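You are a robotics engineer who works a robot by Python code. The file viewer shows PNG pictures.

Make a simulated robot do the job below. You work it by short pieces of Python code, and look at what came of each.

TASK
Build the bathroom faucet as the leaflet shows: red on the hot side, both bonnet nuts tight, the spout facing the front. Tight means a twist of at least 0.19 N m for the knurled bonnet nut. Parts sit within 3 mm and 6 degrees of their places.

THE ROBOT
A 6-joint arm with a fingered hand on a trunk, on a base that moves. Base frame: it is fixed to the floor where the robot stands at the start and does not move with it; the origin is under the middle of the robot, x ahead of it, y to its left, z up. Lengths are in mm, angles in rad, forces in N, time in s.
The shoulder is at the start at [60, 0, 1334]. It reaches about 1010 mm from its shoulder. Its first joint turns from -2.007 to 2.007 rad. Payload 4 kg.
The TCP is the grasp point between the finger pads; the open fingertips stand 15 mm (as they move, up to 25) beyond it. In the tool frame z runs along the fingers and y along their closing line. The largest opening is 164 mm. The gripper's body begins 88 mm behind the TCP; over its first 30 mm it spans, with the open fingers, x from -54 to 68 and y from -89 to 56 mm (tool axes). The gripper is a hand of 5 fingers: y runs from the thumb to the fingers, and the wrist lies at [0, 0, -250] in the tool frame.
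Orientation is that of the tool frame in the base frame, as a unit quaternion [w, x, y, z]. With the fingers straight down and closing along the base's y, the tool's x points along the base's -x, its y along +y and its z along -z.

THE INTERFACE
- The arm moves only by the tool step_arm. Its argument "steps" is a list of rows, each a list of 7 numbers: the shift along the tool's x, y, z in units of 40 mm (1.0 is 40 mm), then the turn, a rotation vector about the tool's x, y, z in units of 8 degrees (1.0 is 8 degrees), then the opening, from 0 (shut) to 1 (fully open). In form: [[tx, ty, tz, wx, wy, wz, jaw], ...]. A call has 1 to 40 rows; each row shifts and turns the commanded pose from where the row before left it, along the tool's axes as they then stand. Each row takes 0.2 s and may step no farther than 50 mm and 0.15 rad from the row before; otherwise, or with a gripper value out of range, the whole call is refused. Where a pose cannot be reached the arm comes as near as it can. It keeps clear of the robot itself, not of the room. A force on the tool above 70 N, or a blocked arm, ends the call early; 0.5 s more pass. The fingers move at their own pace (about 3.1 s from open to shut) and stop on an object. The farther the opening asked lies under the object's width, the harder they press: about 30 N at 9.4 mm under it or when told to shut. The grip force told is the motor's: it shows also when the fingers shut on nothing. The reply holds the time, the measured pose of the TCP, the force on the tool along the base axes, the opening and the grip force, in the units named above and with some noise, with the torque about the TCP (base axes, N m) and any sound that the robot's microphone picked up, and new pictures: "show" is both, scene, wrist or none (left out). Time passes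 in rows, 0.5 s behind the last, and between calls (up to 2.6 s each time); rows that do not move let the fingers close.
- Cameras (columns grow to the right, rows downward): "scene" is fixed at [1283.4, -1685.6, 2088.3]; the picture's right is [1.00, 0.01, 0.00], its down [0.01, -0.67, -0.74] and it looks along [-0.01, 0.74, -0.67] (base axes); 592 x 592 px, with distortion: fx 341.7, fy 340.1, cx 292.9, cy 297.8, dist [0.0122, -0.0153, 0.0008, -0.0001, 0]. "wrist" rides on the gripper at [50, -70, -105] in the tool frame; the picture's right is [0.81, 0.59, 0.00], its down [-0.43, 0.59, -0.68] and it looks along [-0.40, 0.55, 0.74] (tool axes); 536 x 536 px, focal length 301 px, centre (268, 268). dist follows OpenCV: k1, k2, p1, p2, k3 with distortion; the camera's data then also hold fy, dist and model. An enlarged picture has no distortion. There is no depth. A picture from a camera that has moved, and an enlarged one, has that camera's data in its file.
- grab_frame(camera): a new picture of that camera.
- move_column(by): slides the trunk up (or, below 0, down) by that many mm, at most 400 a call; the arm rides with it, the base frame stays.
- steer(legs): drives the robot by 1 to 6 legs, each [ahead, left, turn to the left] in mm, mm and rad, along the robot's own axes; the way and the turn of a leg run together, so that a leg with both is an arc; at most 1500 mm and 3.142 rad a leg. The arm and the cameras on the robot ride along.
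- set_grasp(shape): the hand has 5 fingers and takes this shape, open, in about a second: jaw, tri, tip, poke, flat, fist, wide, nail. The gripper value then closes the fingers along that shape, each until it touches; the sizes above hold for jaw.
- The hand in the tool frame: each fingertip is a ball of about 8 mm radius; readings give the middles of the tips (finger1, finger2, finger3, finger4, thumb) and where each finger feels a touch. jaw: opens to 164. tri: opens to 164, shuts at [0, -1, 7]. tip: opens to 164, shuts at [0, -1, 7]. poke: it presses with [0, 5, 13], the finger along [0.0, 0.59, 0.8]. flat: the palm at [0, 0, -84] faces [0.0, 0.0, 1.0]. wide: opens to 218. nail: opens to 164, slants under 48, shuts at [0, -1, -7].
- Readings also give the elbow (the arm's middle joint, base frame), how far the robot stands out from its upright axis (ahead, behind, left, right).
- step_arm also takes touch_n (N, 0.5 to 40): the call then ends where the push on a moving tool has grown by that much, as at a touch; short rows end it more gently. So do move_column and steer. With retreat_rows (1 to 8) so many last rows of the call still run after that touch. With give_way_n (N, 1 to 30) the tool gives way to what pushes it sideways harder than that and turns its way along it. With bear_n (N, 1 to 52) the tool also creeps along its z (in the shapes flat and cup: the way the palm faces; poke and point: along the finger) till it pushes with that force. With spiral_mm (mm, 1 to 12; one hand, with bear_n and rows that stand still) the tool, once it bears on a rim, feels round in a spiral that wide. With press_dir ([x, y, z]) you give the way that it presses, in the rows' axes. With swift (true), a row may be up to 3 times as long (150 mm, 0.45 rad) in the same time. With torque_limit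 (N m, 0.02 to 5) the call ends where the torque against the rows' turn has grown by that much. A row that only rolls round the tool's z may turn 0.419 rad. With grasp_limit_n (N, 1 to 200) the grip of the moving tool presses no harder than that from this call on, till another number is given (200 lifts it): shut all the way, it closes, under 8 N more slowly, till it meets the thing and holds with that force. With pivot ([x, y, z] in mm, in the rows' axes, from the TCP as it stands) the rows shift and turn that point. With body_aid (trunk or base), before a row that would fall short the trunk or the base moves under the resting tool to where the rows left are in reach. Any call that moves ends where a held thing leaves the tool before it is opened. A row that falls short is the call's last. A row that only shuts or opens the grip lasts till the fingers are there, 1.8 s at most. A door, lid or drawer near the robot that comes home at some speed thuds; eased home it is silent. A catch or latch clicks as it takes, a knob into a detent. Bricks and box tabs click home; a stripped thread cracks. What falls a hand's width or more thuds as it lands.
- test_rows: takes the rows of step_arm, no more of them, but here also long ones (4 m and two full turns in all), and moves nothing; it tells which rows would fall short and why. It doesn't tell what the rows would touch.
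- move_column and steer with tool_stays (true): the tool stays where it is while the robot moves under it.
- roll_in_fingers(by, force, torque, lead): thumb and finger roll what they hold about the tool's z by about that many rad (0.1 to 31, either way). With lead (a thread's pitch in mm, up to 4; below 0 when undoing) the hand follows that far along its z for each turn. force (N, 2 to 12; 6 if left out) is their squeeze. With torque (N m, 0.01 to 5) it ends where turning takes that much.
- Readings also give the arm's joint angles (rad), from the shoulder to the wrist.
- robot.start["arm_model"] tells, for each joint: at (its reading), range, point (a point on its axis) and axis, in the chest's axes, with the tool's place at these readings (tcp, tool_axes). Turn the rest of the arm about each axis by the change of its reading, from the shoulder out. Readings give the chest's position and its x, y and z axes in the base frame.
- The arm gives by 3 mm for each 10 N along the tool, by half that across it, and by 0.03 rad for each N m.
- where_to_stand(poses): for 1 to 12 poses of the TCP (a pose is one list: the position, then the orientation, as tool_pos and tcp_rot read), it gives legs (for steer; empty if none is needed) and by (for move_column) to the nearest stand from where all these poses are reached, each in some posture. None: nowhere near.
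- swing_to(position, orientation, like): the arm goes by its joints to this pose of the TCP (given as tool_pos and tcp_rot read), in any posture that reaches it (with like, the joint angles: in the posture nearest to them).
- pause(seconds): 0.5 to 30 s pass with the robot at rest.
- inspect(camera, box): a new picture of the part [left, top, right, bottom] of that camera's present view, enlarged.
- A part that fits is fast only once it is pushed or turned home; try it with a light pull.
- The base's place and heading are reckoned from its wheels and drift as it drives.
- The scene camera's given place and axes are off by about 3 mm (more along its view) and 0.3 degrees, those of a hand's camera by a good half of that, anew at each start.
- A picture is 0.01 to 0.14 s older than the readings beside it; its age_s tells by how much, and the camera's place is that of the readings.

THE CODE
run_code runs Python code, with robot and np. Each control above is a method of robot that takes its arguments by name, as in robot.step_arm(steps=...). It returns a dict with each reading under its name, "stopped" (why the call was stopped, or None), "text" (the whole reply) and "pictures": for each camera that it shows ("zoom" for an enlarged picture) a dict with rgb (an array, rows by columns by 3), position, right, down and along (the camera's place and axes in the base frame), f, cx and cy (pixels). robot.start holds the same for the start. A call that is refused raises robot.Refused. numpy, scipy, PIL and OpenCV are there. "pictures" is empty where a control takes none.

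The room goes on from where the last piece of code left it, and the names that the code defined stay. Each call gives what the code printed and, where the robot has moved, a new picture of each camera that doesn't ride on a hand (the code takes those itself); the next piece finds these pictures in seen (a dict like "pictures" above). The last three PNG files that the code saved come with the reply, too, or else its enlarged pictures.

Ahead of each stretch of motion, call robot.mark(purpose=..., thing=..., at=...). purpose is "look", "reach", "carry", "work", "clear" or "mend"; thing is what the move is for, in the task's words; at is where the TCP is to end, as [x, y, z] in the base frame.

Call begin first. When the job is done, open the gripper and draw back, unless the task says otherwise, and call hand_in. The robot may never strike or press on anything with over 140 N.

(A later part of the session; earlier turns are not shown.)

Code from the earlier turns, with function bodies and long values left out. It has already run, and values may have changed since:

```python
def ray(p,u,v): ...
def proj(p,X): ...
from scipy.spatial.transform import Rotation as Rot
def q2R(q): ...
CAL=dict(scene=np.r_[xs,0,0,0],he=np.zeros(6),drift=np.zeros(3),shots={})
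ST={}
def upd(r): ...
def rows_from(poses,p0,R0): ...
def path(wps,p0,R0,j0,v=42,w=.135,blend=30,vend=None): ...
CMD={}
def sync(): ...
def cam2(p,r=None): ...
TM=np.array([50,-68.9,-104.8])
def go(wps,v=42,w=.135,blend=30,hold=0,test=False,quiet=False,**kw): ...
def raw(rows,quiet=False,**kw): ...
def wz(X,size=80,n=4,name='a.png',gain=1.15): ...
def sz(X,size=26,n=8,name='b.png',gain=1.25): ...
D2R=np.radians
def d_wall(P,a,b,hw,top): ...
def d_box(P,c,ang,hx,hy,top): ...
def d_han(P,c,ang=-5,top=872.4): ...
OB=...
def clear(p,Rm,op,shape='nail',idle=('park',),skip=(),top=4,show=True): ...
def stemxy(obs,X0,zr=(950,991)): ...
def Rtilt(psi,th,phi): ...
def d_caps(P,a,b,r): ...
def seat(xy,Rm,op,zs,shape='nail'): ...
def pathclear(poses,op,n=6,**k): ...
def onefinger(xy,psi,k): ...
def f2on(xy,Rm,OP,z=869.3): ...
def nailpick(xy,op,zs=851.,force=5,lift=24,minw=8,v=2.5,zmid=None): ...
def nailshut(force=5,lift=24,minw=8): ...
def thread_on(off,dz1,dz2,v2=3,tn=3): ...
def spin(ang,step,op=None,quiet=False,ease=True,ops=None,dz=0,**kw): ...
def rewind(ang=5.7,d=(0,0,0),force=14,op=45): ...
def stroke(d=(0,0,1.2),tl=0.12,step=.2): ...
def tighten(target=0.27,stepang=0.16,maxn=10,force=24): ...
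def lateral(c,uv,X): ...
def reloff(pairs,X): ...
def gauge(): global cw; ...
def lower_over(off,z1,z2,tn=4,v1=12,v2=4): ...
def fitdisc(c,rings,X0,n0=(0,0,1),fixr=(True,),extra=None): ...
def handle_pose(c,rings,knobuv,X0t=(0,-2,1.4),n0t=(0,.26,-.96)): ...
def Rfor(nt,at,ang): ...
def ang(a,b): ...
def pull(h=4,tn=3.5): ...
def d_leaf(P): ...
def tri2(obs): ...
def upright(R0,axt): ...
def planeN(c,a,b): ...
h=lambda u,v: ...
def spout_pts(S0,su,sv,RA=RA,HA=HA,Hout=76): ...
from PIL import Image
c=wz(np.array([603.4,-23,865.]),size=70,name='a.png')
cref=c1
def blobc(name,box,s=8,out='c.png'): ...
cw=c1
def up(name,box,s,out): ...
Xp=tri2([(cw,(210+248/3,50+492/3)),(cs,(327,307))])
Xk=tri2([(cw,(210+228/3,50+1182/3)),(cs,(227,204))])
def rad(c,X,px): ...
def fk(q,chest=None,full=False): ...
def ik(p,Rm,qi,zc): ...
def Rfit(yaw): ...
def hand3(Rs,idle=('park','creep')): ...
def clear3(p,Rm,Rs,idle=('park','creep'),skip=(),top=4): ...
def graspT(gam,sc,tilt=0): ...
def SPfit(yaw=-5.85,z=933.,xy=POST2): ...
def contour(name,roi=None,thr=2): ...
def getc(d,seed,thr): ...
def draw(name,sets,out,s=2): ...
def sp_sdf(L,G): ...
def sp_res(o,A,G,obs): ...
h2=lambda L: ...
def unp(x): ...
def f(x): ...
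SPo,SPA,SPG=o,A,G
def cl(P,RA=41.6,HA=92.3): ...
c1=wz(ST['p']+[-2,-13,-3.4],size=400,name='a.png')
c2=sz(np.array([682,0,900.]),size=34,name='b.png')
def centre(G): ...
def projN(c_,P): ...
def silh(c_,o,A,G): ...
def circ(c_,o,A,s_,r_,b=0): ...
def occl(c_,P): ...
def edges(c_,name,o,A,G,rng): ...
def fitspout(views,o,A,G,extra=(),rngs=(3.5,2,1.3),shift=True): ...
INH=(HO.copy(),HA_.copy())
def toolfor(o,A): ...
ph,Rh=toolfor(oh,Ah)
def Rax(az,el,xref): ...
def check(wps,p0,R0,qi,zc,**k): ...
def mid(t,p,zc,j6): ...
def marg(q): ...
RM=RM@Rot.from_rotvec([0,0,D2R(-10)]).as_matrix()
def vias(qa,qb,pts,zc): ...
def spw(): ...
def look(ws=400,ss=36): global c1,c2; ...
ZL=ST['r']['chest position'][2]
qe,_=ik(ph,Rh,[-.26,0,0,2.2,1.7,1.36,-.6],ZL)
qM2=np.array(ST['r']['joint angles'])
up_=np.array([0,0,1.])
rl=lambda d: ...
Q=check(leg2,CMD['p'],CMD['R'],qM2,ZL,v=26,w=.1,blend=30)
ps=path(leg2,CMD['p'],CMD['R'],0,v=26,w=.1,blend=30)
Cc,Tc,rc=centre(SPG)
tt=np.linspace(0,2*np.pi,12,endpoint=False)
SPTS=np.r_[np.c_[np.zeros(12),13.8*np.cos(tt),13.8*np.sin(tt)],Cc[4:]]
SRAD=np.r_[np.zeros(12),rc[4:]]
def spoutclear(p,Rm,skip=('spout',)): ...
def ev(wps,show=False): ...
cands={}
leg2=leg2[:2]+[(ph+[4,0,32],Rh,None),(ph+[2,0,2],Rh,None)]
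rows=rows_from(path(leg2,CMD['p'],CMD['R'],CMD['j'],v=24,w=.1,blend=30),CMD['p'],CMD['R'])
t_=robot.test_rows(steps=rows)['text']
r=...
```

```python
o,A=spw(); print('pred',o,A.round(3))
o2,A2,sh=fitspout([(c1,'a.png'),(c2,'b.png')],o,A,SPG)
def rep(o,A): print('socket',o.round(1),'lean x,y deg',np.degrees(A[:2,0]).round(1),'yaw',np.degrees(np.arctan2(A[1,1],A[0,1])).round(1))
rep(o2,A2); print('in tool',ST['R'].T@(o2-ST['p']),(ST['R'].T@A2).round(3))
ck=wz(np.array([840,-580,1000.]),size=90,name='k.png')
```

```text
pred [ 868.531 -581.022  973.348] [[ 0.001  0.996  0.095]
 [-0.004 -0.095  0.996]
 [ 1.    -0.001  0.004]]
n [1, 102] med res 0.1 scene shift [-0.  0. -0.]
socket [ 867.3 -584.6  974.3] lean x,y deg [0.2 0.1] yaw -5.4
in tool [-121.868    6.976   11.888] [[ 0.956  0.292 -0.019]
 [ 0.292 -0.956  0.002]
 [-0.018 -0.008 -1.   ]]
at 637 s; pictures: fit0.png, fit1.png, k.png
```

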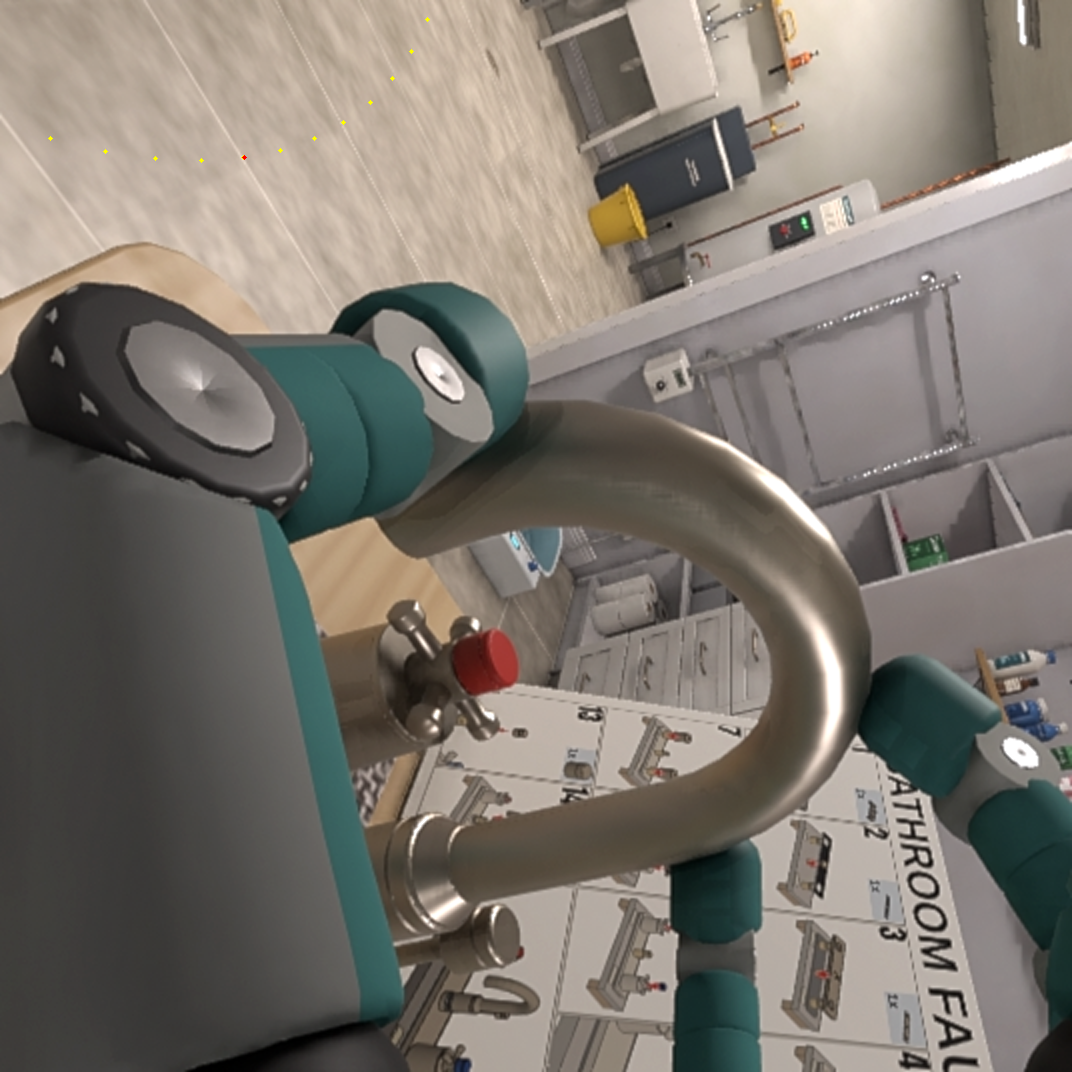

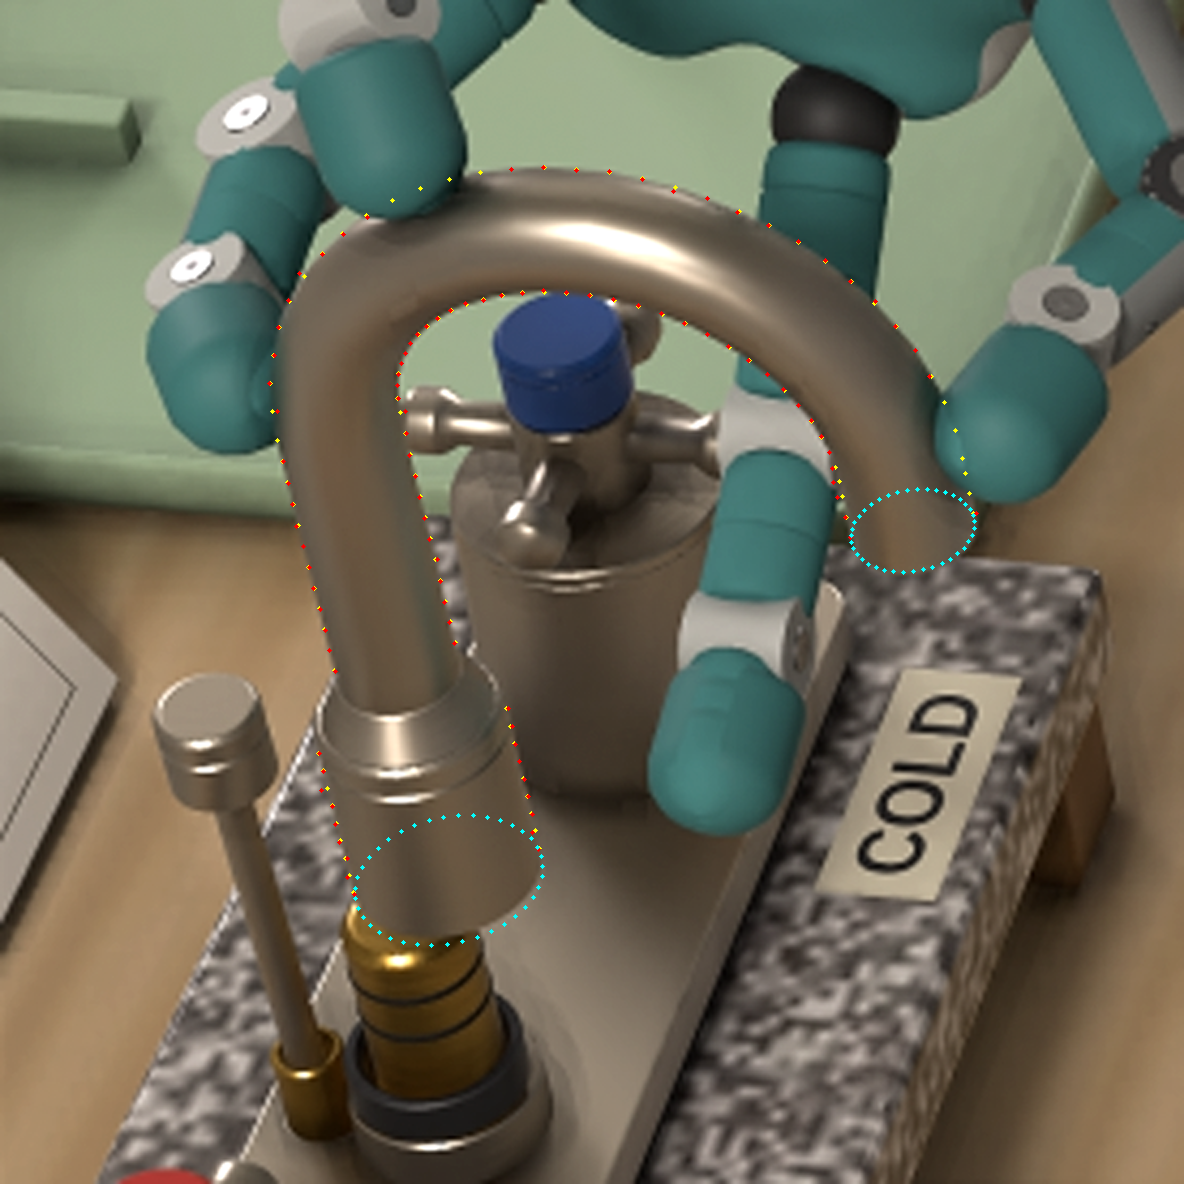

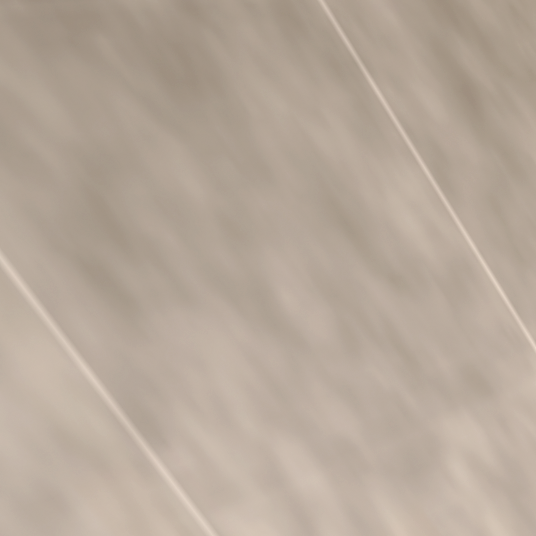

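```python
pw=robot.grab_frame(camera='wrist')['pictures']['wrist']; print({k:v for k,v in pw.items() if k!='rgb'}); print({k:v for k,v in c1.items() if k!='rgb'})
```

```text
{'position': array([1002.1, -482.3, 1118.1]), 'right': array([-0.322,  0.019,  0.947]), 'down': array([-0.62 ,  0.751, -0.226]), 'along': array([-0.716, -0.66 , -0.23 ]), 'f': 301.3, 'cx': 268.0, 'cy': 268.0, 'age_s': 0.042}
{'position': array([1002.227, -484.201, 1118.198]), 'right': array([ 0.394, -0.812, -0.431]), 'down': array([-0.778, -0.046, -0.626]), 'along': array([ 0.489,  0.582, -0.65 ]), 'f': 403.7, 'cx': 359.1, 'cy': 359.1, 'age_s': 0.042}
at 637 s; pictures: none, as the robot has not moved
```

```python
q=cam2(dict(f=301.3,cx=268.,cy=268.)); print(q, RM, TM)
```

```text
{'f': 301.3, 'cx': 268.0, 'cy': 268.0, 'position': array([1001.541, -483.349, 1118.023]), 'right': array([ 0.393, -0.814, -0.427]), 'down': array([-0.778, -0.047, -0.626]), 'along': array([ 0.489,  0.579, -0.652])} [[-0.257 -0.823 -0.507]
 [-0.576  0.551 -0.604]
 [ 0.776  0.137 -0.616]] [  50.   -68.9 -104.8]
at 637 s; pictures: none, as the robot has not moved
```

```python
Rhe=Rot.from_rotvec(CAL['he'][:3]).as_matrix(); cand=[]
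for c_,qq in ((cw,[0.003,0.914,-0.405,-0.002]),(cref,[0.001,0.978,-0.208,0.0]),(c,[-0.001,0.998,-0.069,0.0])):
    Rc=np.array([c_['right'],c_['down'],c_['along']]).T; cand.append(q2R(qq).T@Rc@Rhe.T); print(cand[-1].T.round(4).tolist())
RM=cand[0]
look(ss=30)
o,A=spw()
o2,A2,sh=fitspout([(c1,'a.png'),(c2,'b.png')],o,A,SPG,extra=[(1,(0,0,0),(224,437))])
rep(o2,A2); print('in tool',ST['R'].T@(o2-ST['p']),(ST['R'].T@A2).round(3))
ck=wz(np.array([840,-580,1000.]),size=90,name='k.png')
```

```text
[[0.809, 0.5878, 0.0], [-0.4323, 0.595, -0.6775], [-0.3982, 0.5481, 0.7355]]
[[0.809, 0.5878, 0.0], [-0.4323, 0.595, -0.6775], [-0.3982, 0.5481, 0.7355]]
[[0.809, 0.5878, 0.0], [-0.4323, 0.595, -0.6775], [-0.3982, 0.5481, 0.7355]]
n [87, 101] med res 0.11 scene shift [-1.6  0.   0.2]
socket [ 867.9 -581.8  972.3] lean x,y deg [ 0.3 -0.3] yaw -5.3
in tool [-123.711    6.067    9.169] [[ 0.957  0.29  -0.014]
 [ 0.29  -0.957  0.006]
 [-0.012 -0.01  -1.   ]]
at 637 s; pictures: fit0.png, fit1.png, k.png
```

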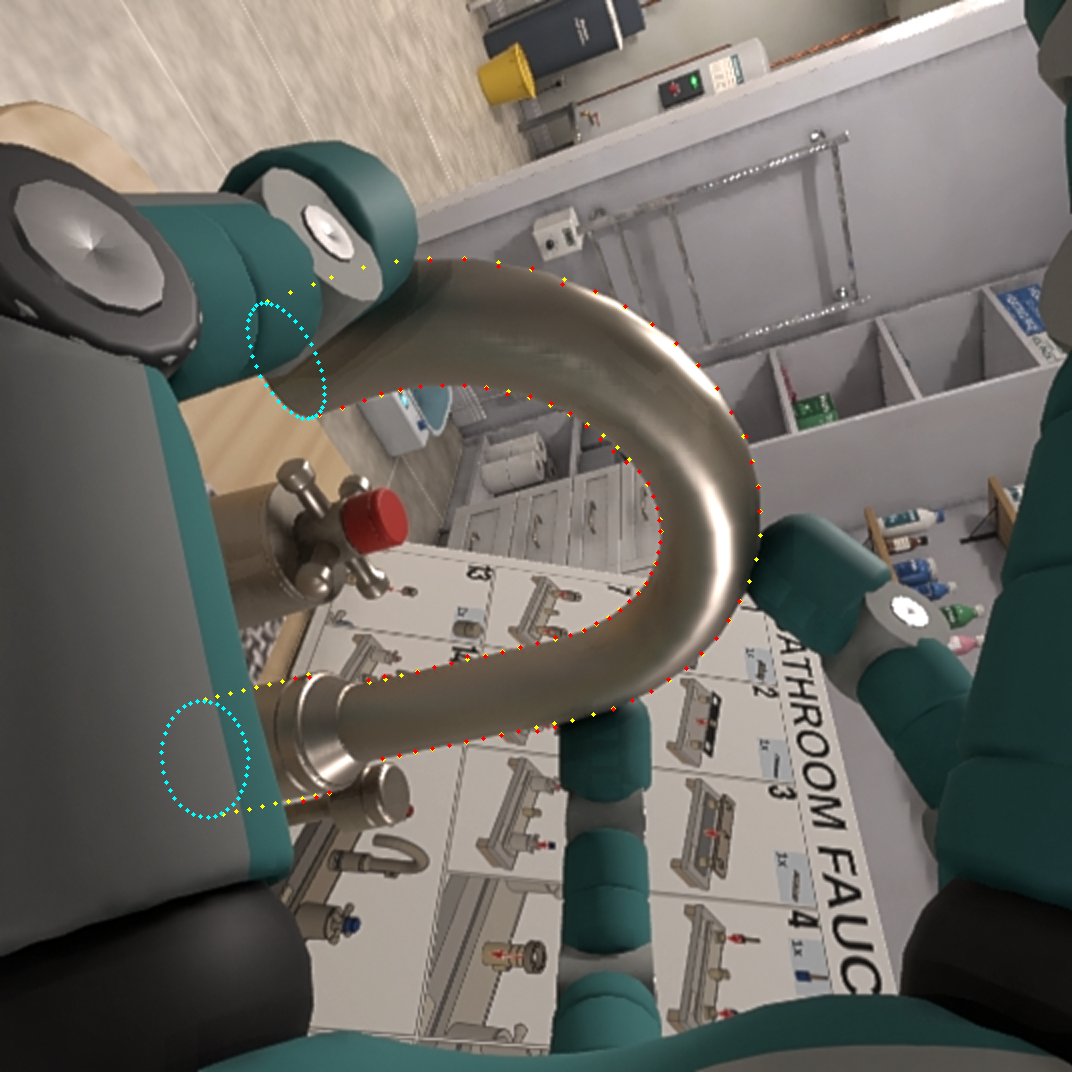

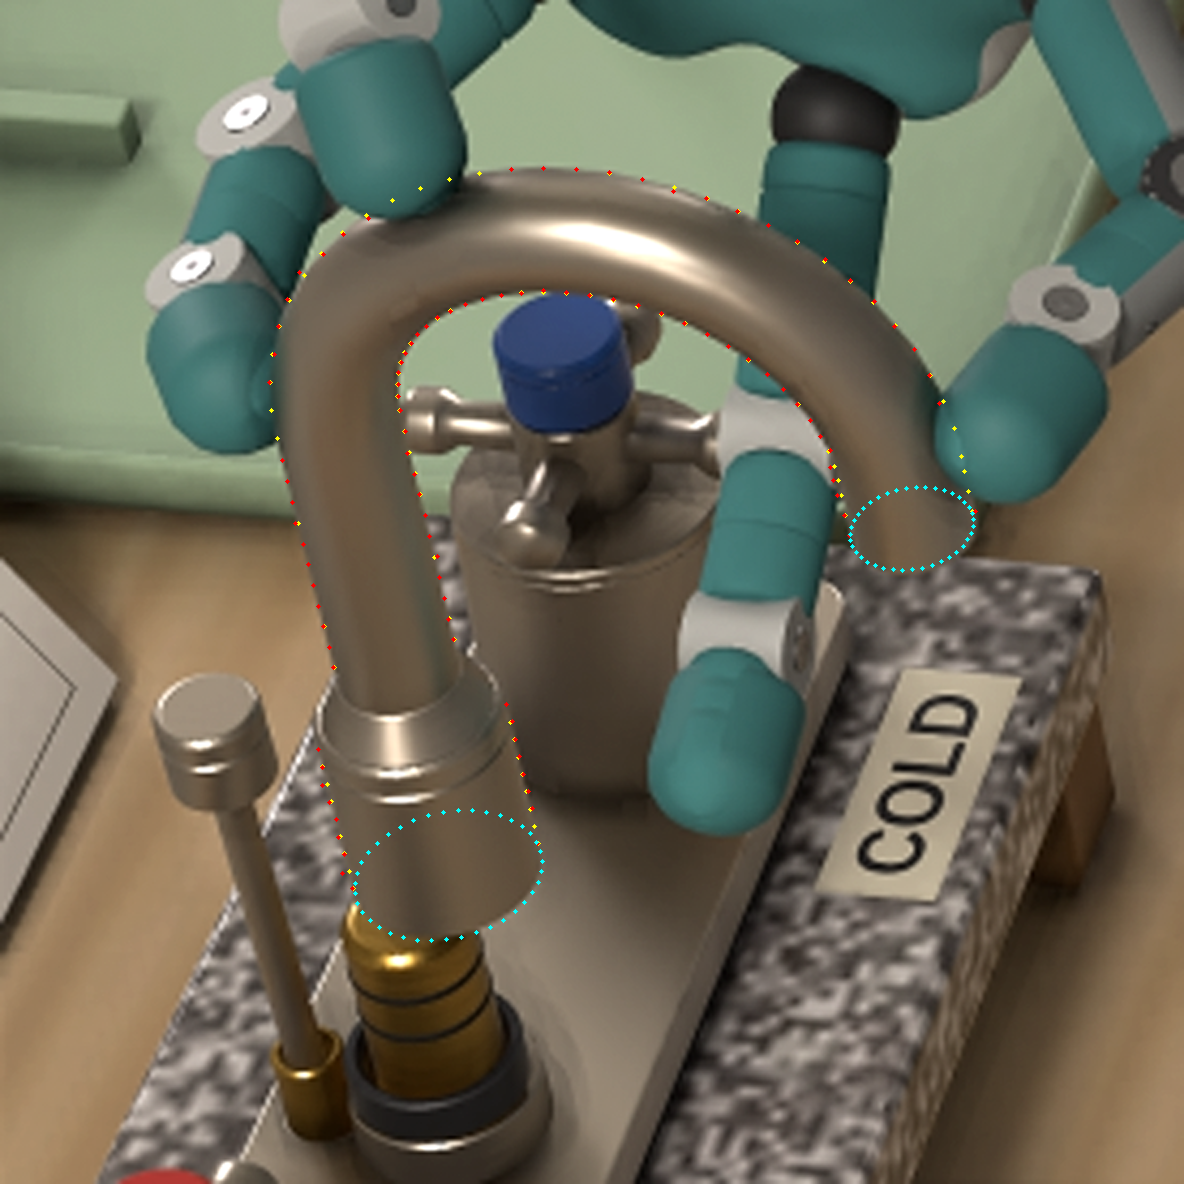

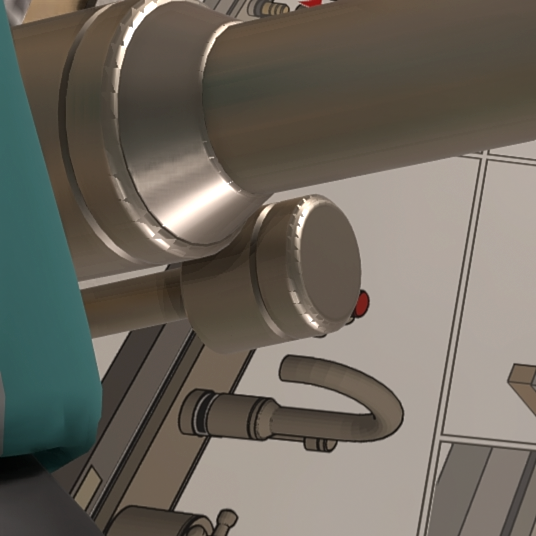

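```python
Xk2=tri2([(ck,(331,261)),(c2,(103.3,353.3))]); print('knob now',Xk2,'before',Xk[0]); print('scene proj of old knob',proj(c2,Xk[0]),'post',proj(c2,Xp[0]))
# spout fit with no extra shift between the cameras, same convention as the triangulation
o3,A3,_=fitspout([(c1,'a.png'),(c2,'b.png')],o2,A2,SPG,extra=[(1,(0,0,0),(224,437))],shift=False); rep(o3,A3)
print('post now',Xp[0]+Xk2[0]-Xk[0])
print('cone top',tri2([(ck,(232,108)),(c2,(198.5,335))]), o3+A3@[43.3,0,0])
import os
for n_ in ('fit0.png','fit1.png'): os.remove(n_)
```

```text
knob now (array([ 836.453, -581.204, 1006.281]), [array([2.5, 1.5]), array([0.8, 0.8])]) before [ 836.596 -582.035 1006.421]
scene proj of old knob [103.856 355.749] post [203.948 458.465]
n [86, 100] med res 0.22 scene shift [-0.  0.  0.]
socket [ 866.7 -583.4  972.8] lean x,y deg [0.3 0.1] yaw -5.3
post now [ 858.38  -580.667  962.925]
cone top (array([ 867.281, -581.829, 1013.695]), [array([13.4,  7.9]), array([4.1, 3.6])]) [ 866.949 -583.239 1016.082]
at 637 s; pictures: none, as the robot has not moved
```

```python
INH=(ST['R'].T@(np.array([867.2,-582.4,972.6])-ST['p']),ST['R'].T@A2)
robot.mark(purpose='carry',thing='spout',at=[902.4,-577.7,1049.5])
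want=ST['p']+[-8.3,1.2,-5.5]; p0=CMD['p'].copy()
r=go([(p0+[-7.8,1.2,-3],None,None),(p0+[-8.0,1.2,-5.5],None,None)],v=2.5,blend=2,touch_n=3,hold=2)
print(want-ST['p'])
look(ss=30); o,A=spw(); print(o)
o3,A3,_=fitspout([(c1,'a.png'),(c2,'b.png')],o,A,SPG); rep(o3,A3)
os.remove('fit0.png')
```

```text
t 638.7 pos [901.9, -576.7, 1083.5] psi 3.0439 z [-0.102 -0.995 -0.016] F [0.0, -0.2, -2.0] T [0.01, -0.01, 0.01] w 88.5 gf 15.7 stopped None
    mean force: [-0.24, 0.12, -1.49]
    fingertips: [[89.0, -28.8, 4.9], [19.0, 28.7, 5.8], [-33.7, 45.6, 6.6], [-89.0, -28.4, 5.5], [0.5, -58.3, 6.3]]
    touch: [-, [14.5, 26.7, 6.7], [-31.9, 40.6, 6.8], -, [-1.9, -53.3, 7.1]]
    err [-0.4  0.4 -2.6] rot deg [0.23 0.05 0.42]
[ 0.5 -1.  -0.1]
[ 858.4 -580.2  967.2]
n [87, 100] med res 0.1 scene shift [-0.5 -0.2  0.2]
socket [ 858.7 -579.9  967.1] lean x,y deg [ 0.4 -0.2] yaw -5.4
at 639 s; pictures: scene, a.png, b.png, fit1.png
```

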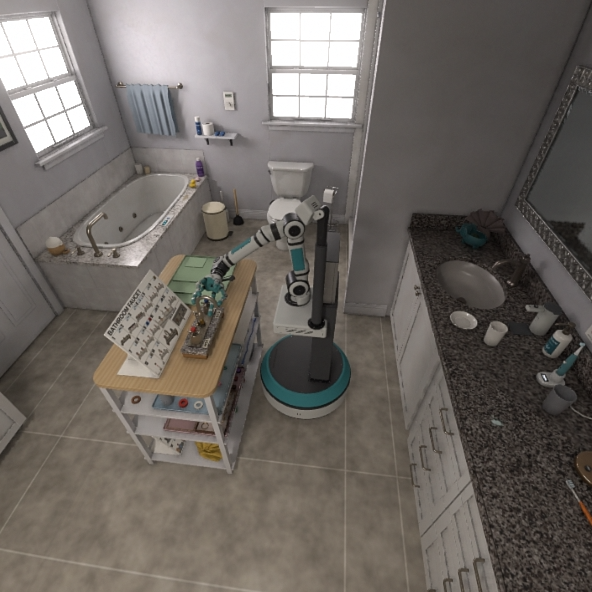

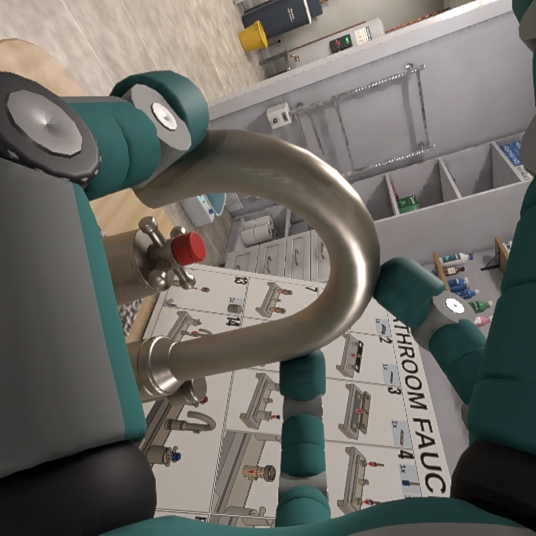

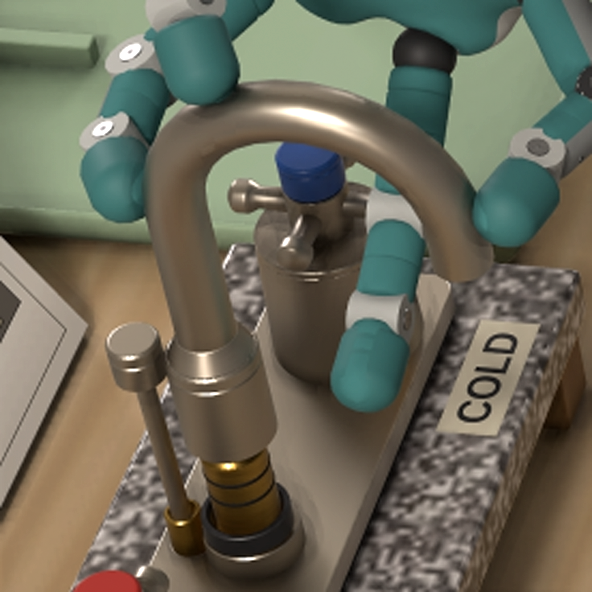

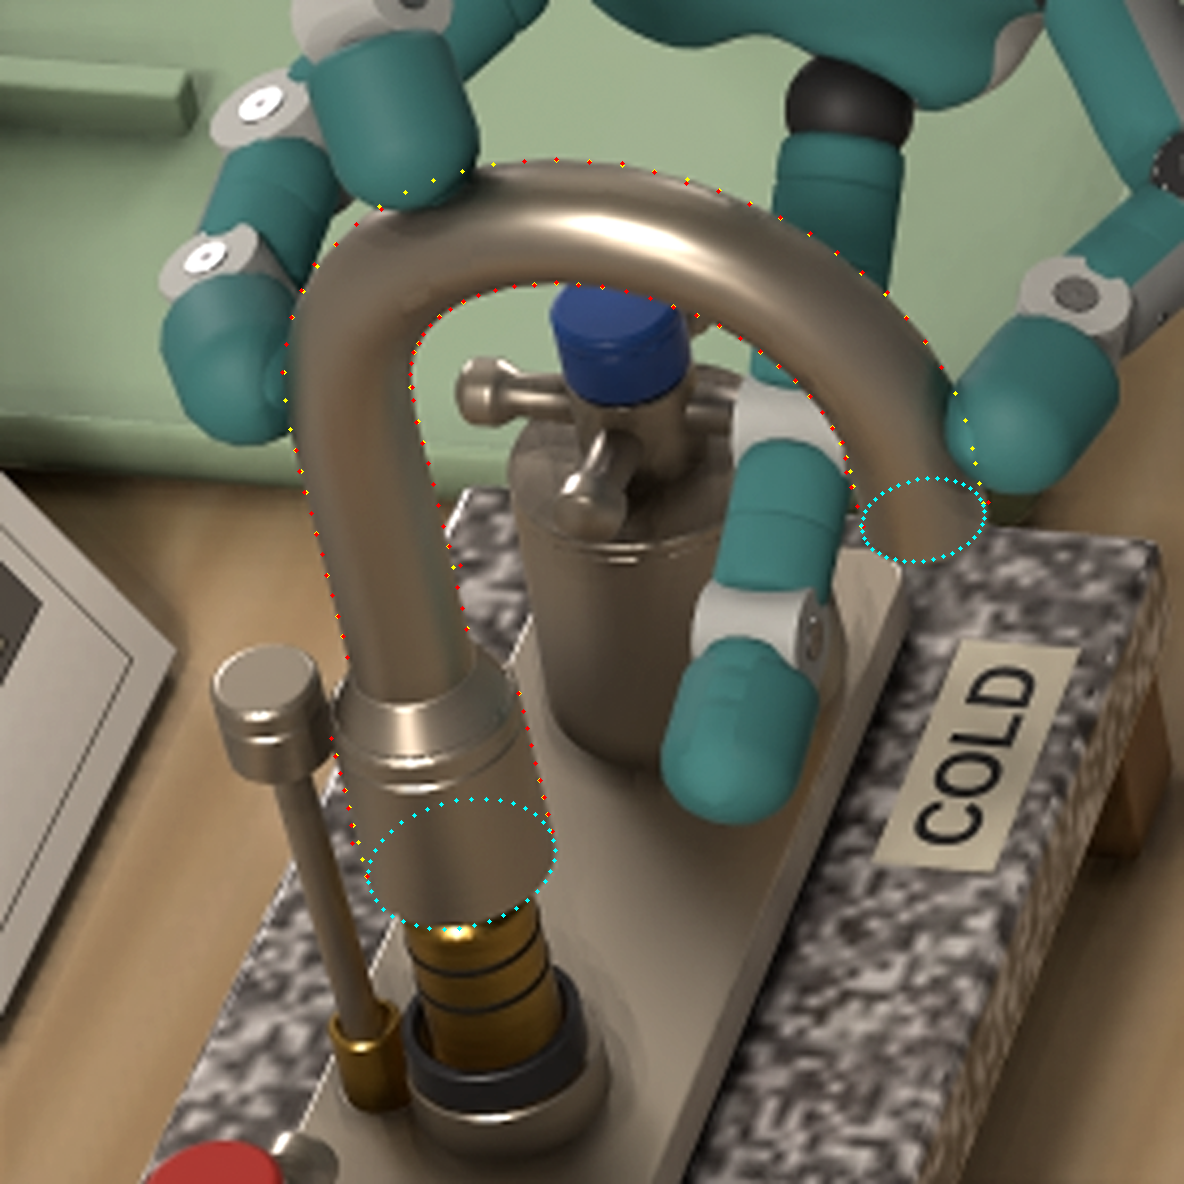

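```python
robot.mark(purpose='work',thing='spout',at=[902.2,-577.5,1049.5])
p0=CMD['p'].copy()
r=go([(p0+[0.1,-.7,-2.5],None,None),(p0+[0.1,-.7,-36],None,None)],v=2.5,blend=1,touch_n=4)
print(r['text'])
look(ss=30); o,A=spw(); print(o)
o3,A3,_=fitspout([(c1,'a.png'),(c2,'b.png')],o,A,SPG); rep(o3,A3)
os.remove('fit0.png')
```

```text
t 642.8 pos [903.0, -577.0, 1050.3] psi 3.0419 z [-0.104 -0.994 -0.016] F [-1.3, 1.0, -0.8] T [0.04, 0.08, -0.02] w 87.7 gf 15.9 stopped stopped in row 17: the force on the tool changed by as much as was asked; the commanded pose now lies on the row's line, as far along as the tool got
    fingertips: [[89.0, -28.8, 4.9], [20.0, 28.8, 5.8], [-32.9, 47.3, 5.2], [-89.0, -28.4, 5.5], [-0.1, -56.9, 6.1]]
    touch: [-, [15.2, 25.9, 6.5], [-32.1, 41.9, 7.8], -, [-2.3, -53.5, 6.9]]
    heard: snap
    stopped in row 17: the force on the tool changed by as much as was asked; the commanded pose now lies on the row's line, as far along as the tool got
    err [0.6 0.8 0. ] rot deg [0.22 0.17 0.31]
t: 642.8
tool_pos: [903.0, -577.0, 1050.3]
tcp_rot: [0.586, 0.551, -0.452, 0.386]
wrist_force: [-1.3, 1.0, -0.8]
wrist_torque: [0.04, 0.08, -0.02]
grip_width: 87.7
finger_force: 15.9
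shape: tri
fingertips: [[89.0, -28.8, 4.9], [20.0, 28.8, 5.8], [-32.9, 47.3, 5.2], [-89.0, -28.4, 5.5], [-0.1, -56.9, 6.1]]
touch: [-, [15.2, 25.9, 6.5], [-32.1, 41.9, 7.8], -, [-2.3, -53.5, 6.9]]
joint angles: [-0.265, 0.009, 0.0, 2.243, 1.728, 1.358, -0.997]
elbow: [1266.0, -274.9, 1281.5]
joints allow a turn about the tool's z of: [4.014, -1.92]
trunk travel left (down, up): [-454.0, 536.0]
robot x, y, heading: [1364.7, -276.2, 3.03]
stands out: [513.0, 310.0, 369.0, 308.0]
chest position: [1365.1, -274.4, 925.2]
chest axes: [[-0.9941, 0.1083, -0.0008], [-0.1083, -0.9941, -0.0012], [-0.0009, -0.0011, 1.0]]
heard: snap
stopped in row 17: the force on the tool changed by as much as was asked; the commanded pose now lies on the row's line, as far along as the tool got
[ 859.26  -580.438  934.088]
n [88, 99] med res 0.11 scene shift [-1.  -0.9 -0.2]
socket [ 858.2 -578.7  935. ] lean x,y deg [ 1.4 -0.9] yaw -5.1
at 643 s; pictures: scene, a.png, b.png, fit1.png
```

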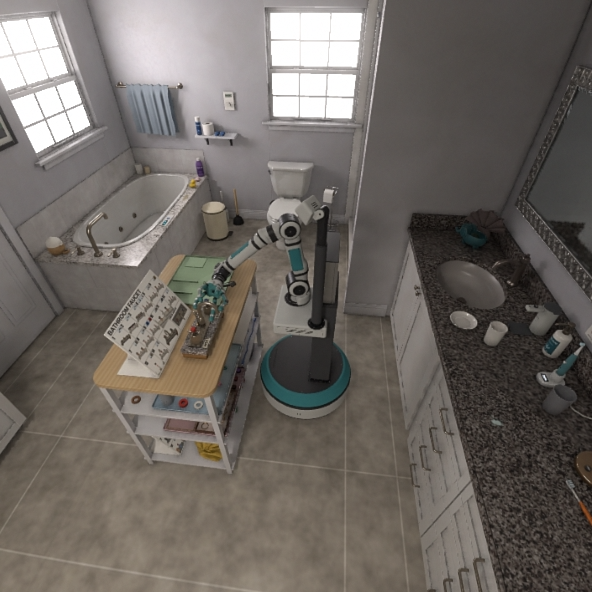

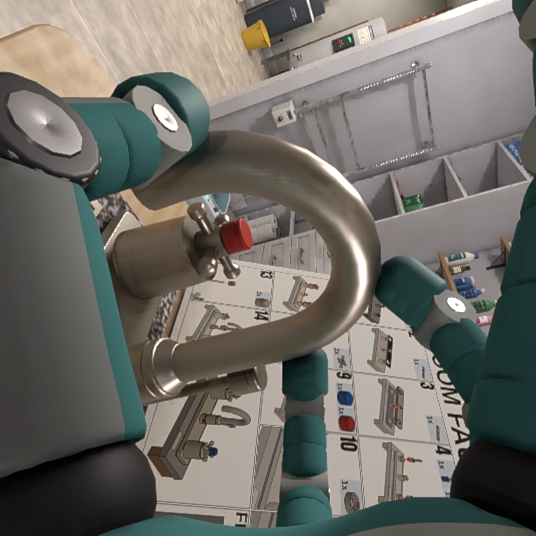

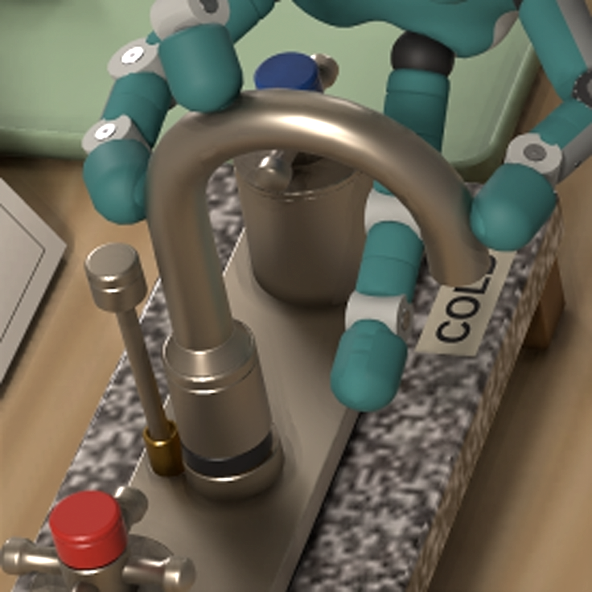

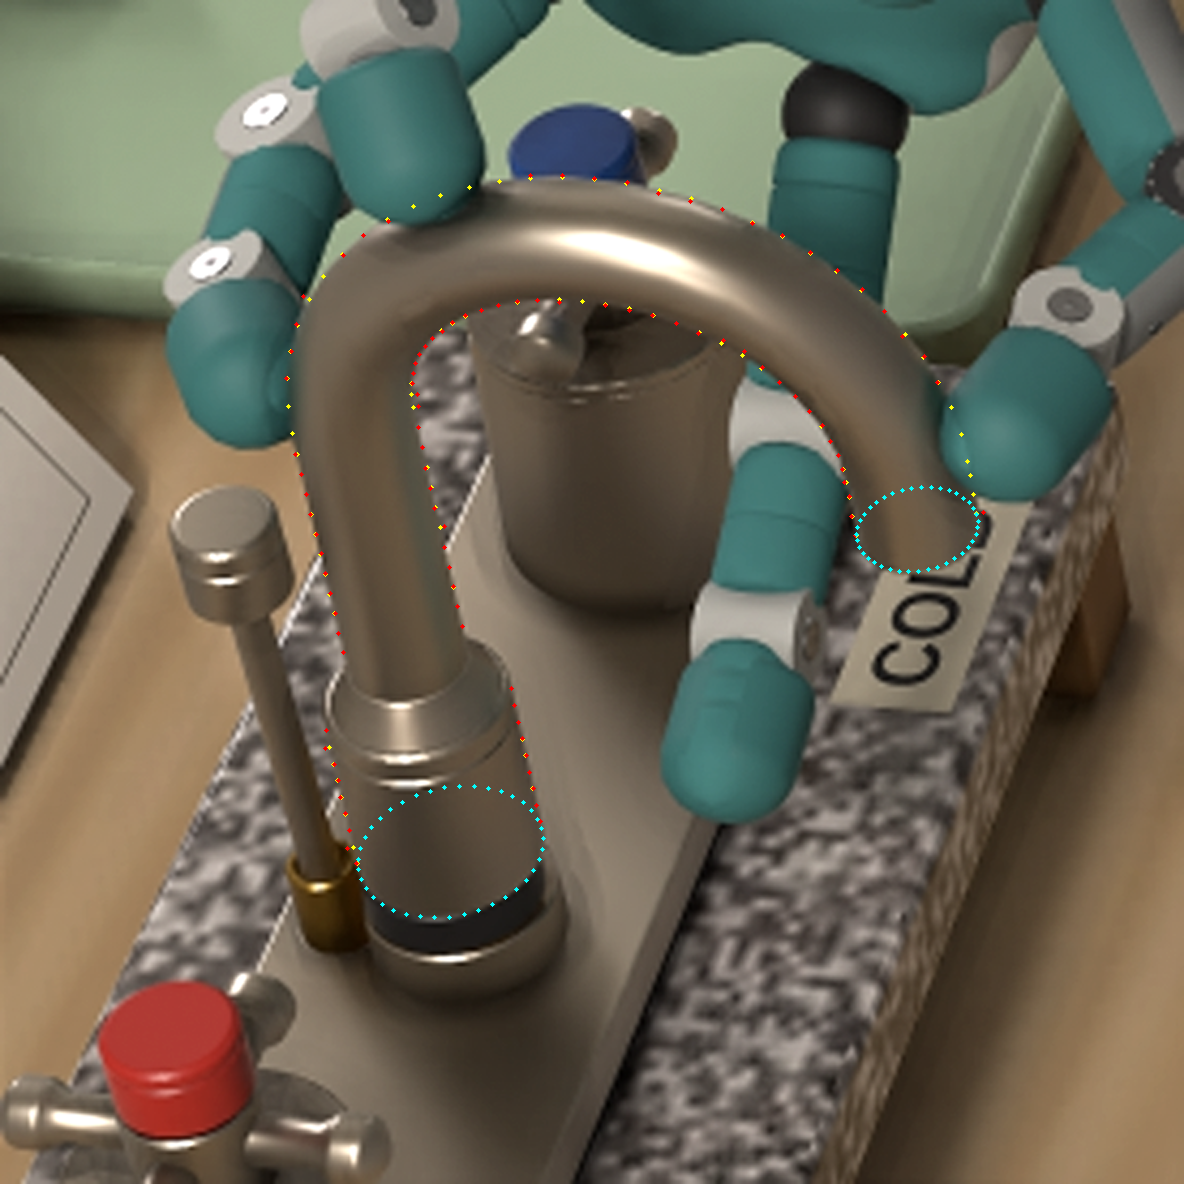

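```python
z0=ST['p'][2]
r=raw([((0,0,1.),None,None)]*8,touch_n=5); print('rose',ST['p'][2]-z0)
r=upd(robot.pause(seconds=0.6)); print(r['text'].split('\n')[3:6])
c2=sz(o3+A3@[60,30,0],size=30,name='b1.png')
```

```text
t 644.4 pos [902.5, -575.5, 1051.6] psi 3.0398 z [-0.106 -0.994 -0.015] F [-3.5, 0.4, -2.2] T [0.05, -0.02, -0.08] w 86.7 gf 15.4 stopped stopped in row 6: the force on the tool changed by as much as was asked; the commanded pose now lies on the row's line, as far along as the tool got
    fingertips: [[89.0, -28.8, 4.9], [18.2, 28.8, 5.7], [-36.6, 46.2, 6.6], [-89.0, -28.4, 5.5], [-0.1, -56.9, 6.1]]
    touch: [-, [13.2, 24.9, 6.8], [-33.8, 41.9, 7.4], -, [-2.0, -53.1, 7.1]]
    stopped in row 6: the force on the tool changed by as much as was asked; the commanded pose now lies on the row's line, as far along as the tool got
    err [0.1 2.3 0. ] rot deg [0.2  0.05 0.2 ]
rose 1.2999999999999545
['wrist_force: [-3.9, 2.9, -1.2]', 'mean force: [-3.05, 1.3, -1.84]', 'wrist_torque: [0.01, -0.03, -0.02]']
at 645 s; pictures: scene, b1.png
```

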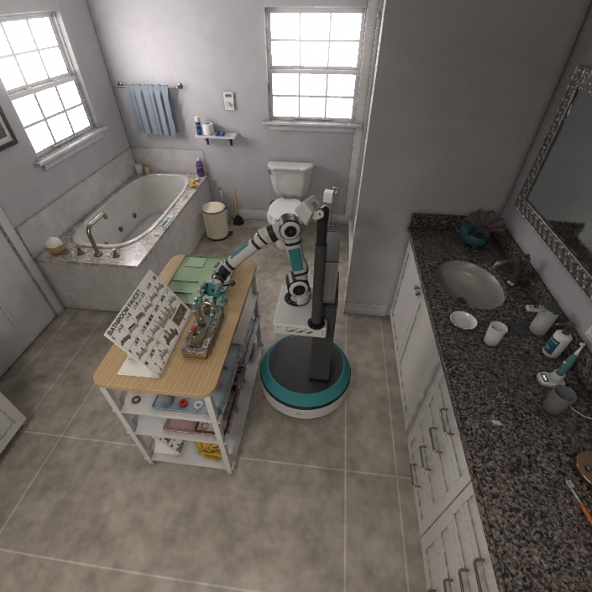

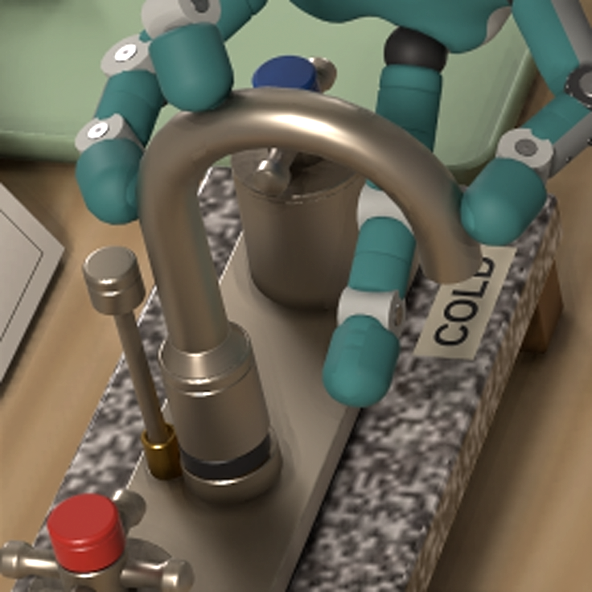

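```python
robot.mark(purpose='clear',thing='spout',at=[893,-470,1135])
OB['spout']=lambda P:sp_sdf((P-o3)@A3,SPG)
sync(); p0=CMD['p'].copy(); R0_=CMD['R'].copy(); n_=-R0_[:,2]
print(clear3(p0,R0_,(68,68,68),top=5))
wps=[(p0+n_*26+[4,0,22],R0_,None),(p0+n_*50+[2,0,62],R0_,None),(np.array([893,-470,1135.]),Rax(254,0,up_)@rl(-17),None)]
ps=path(wps,p0,R0_,0,v=16,w=.1,blend=12)
for p,Rm,j in ps: print(p.round(0),clear3(p,Rm,(68,68,68),top=2))
go([(a,b,120) for a,b,_ in wps],v=16,w=.1,blend=12,test=True)
```

```text
[(6.4, 'spout', 'f3-d'), (11.9, 'cold', 'f4-p'), (15.8, 'knob', 'f3-d'), (17.3, 'plate', 'f4-d'), (22.6, 'deck', 'f4-d')]
[ 904. -571. 1056.] [(7.1, 'spout', 'f3-d'), (12.3, 'cold', 'f4-p')]
[ 906. -561. 1064.] [(11.9, 'spout', 'f3-d'), (13.1, 'cold', 'f4-p')]
[ 909. -550. 1075.] [(15.3, 'cold', 'f4-m'), (21.0, 'spout', 'f3-d')]
[ 909. -542. 1087.] [(17.3, 'cold', 'f4-m'), (31.5, 'spout', 'f3-d')]
[ 910. -534. 1101.] [(20.2, 'cold', 'f4-m'), (42.7, 'spout', 'f3-d')]
[ 909. -525. 1113.] [(22.3, 'cold', 'f4-d'), (50.8, 'spout', 'f4c-d')]
[ 906. -512. 1119.] [(19.1, 'cold', 'f4-d'), (62.1, 'spout', 'f4c-d')]
[ 901. -498. 1125.] [(19.9, 'cold', 'f4-d'), (71.0, 'spout', 'f4c-d')]
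[ 897. -484. 1130.] [(23.8, 'cold', 'f4-d'), (80.9, 'spout', 'f4c-d')]
[ 894. -474. 1133.] [(27.6, 'cold', 'f4-d'), (89.1, 'spout', 'f4c-d')]
[ 893. -470. 1135.] [(29.7, 'cold', 'f4-d'), (92.5, 'spout', 'f4c-d')]
11 rows would fall short: row 5 (row 5: joint 5 at its end (1 is at the shoulder); short by 9.0 mm and 0.017 rad; the last pose is in reach with the trunk moved by -50.0 mm; with body_aid the robot looks for a place from which the rows are in reach)
fingertips at the last pose, as now bent (base frame): [[944.0, -491.0, 1212.0], [870.0, -471.0, 1162.0], [840.0, -462.0, 1116.0], [894.0, -477.0, 1042.0], [944.0, -492.0, 1119.0]]
at 645 s; pictures: scene
```

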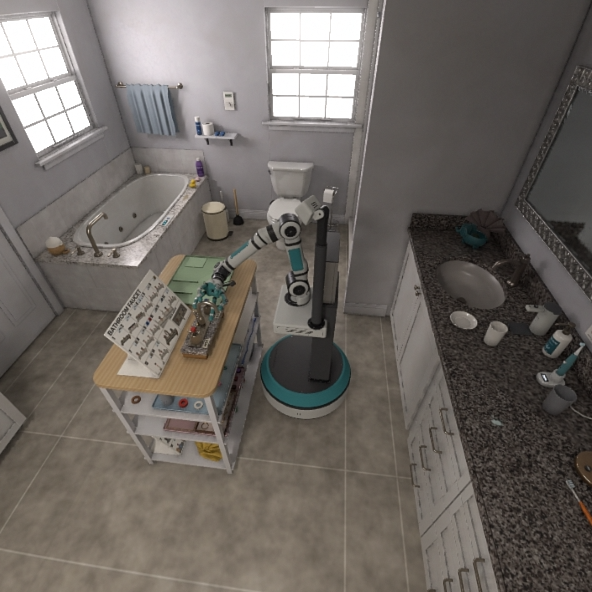

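```python
r=raw([(None,None,104),(None,None,114),(None,None,122),(None,None,122)])
look(ss=30)
o4,A4,sh=fitspout([(c1,'a.png'),(c2,'b.png')],o3,A3,SPG); rep(o4,A4)
os.remove('fit1.png')
ck=wz(np.array([842,-580,985.]),size=130,name='k.png')
cs=sz(np.array([848,-579,965.]),size=27,name='d.png',n=10)
```

```text
t 647.4 pos [902.8, -577.2, 1052.4] psi 3.0439 z [-0.102 -0.995 -0.016] F [0.7, 0.2, -0.2] T [-0.01, 0.04, 0.03] w 121.7 gf 0.1 stopped None
    mean force: [-0.38, 0.65, 0.02]
    fingertips: [[112.9, -35.4, -11.5], [40.6, 56.0, 6.5], [-41.2, 56.3, 7.2], [-111.2, -35.6, -8.7], [-0.9, -68.8, 7.7]]
    err [ 0.3 -1.5  0.9] rot deg [ 0.03 -0.    0.23]
n [99, 109] med res 0.12 scene shift [-1.3 -0.4  0. ]
socket [ 858.4 -579.   934.5] lean x,y deg [ 0.3 -0.5] yaw -4.9
at 647 s; pictures: scene, fit0.png, k.png, d.png
```

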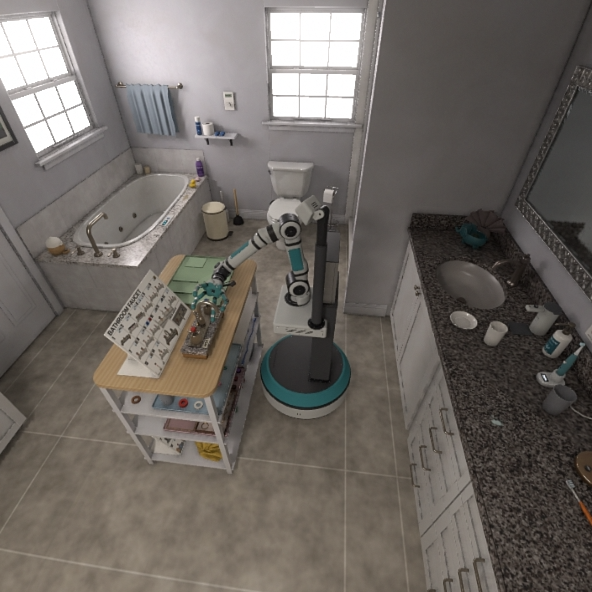

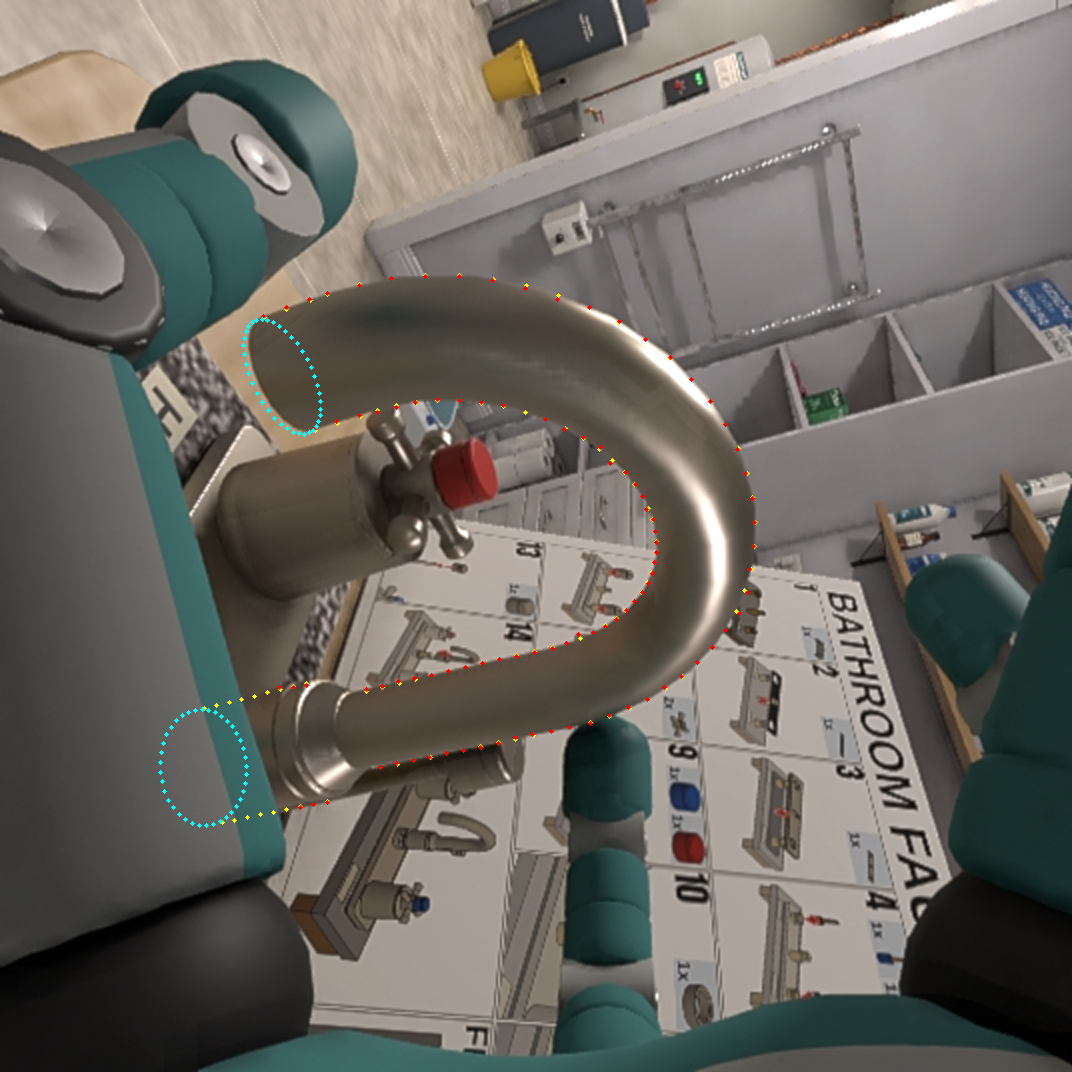

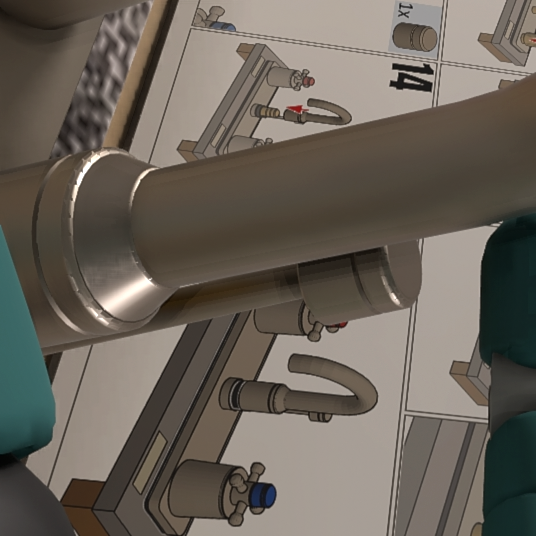

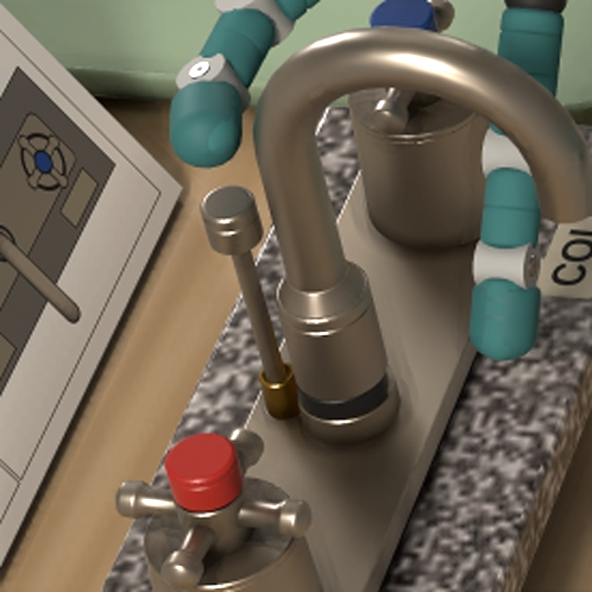

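```python
def onx(c_,u,v,x): o,d=ray(c_,u,v); return o+d*(x-o[0])/d[0]
for u,v in ((197,600),(205,760),(213.5,920),(228,1182)): print('wrist',onx(cw,210+u/3,50+v/3,836.6).round(2))
im=np.array(Image.open('d.png').convert('RGB')).astype(float)
up('d.png',(190,170,320,430),4,'c.png')
print(proj(cs,np.array([836.6,-582,1006.4])),[proj(cs,np.array([836.6,-582,z])) for z in (990,960,933,917)])
```

```text
wrist [ 836.6  -580.27  942.9 ]
wrist [ 836.6  -580.88  964.95]
wrist [ 836.6  -581.41  982.94]
wrist [ 836.6  -582.14 1006.18]
[227.511 204.517] [array([238.018, 244.018]), array([256.865, 314.875]), array([273.428, 377.145]), array([283.07 , 413.395])]
at 647 s; pictures: c.png
```

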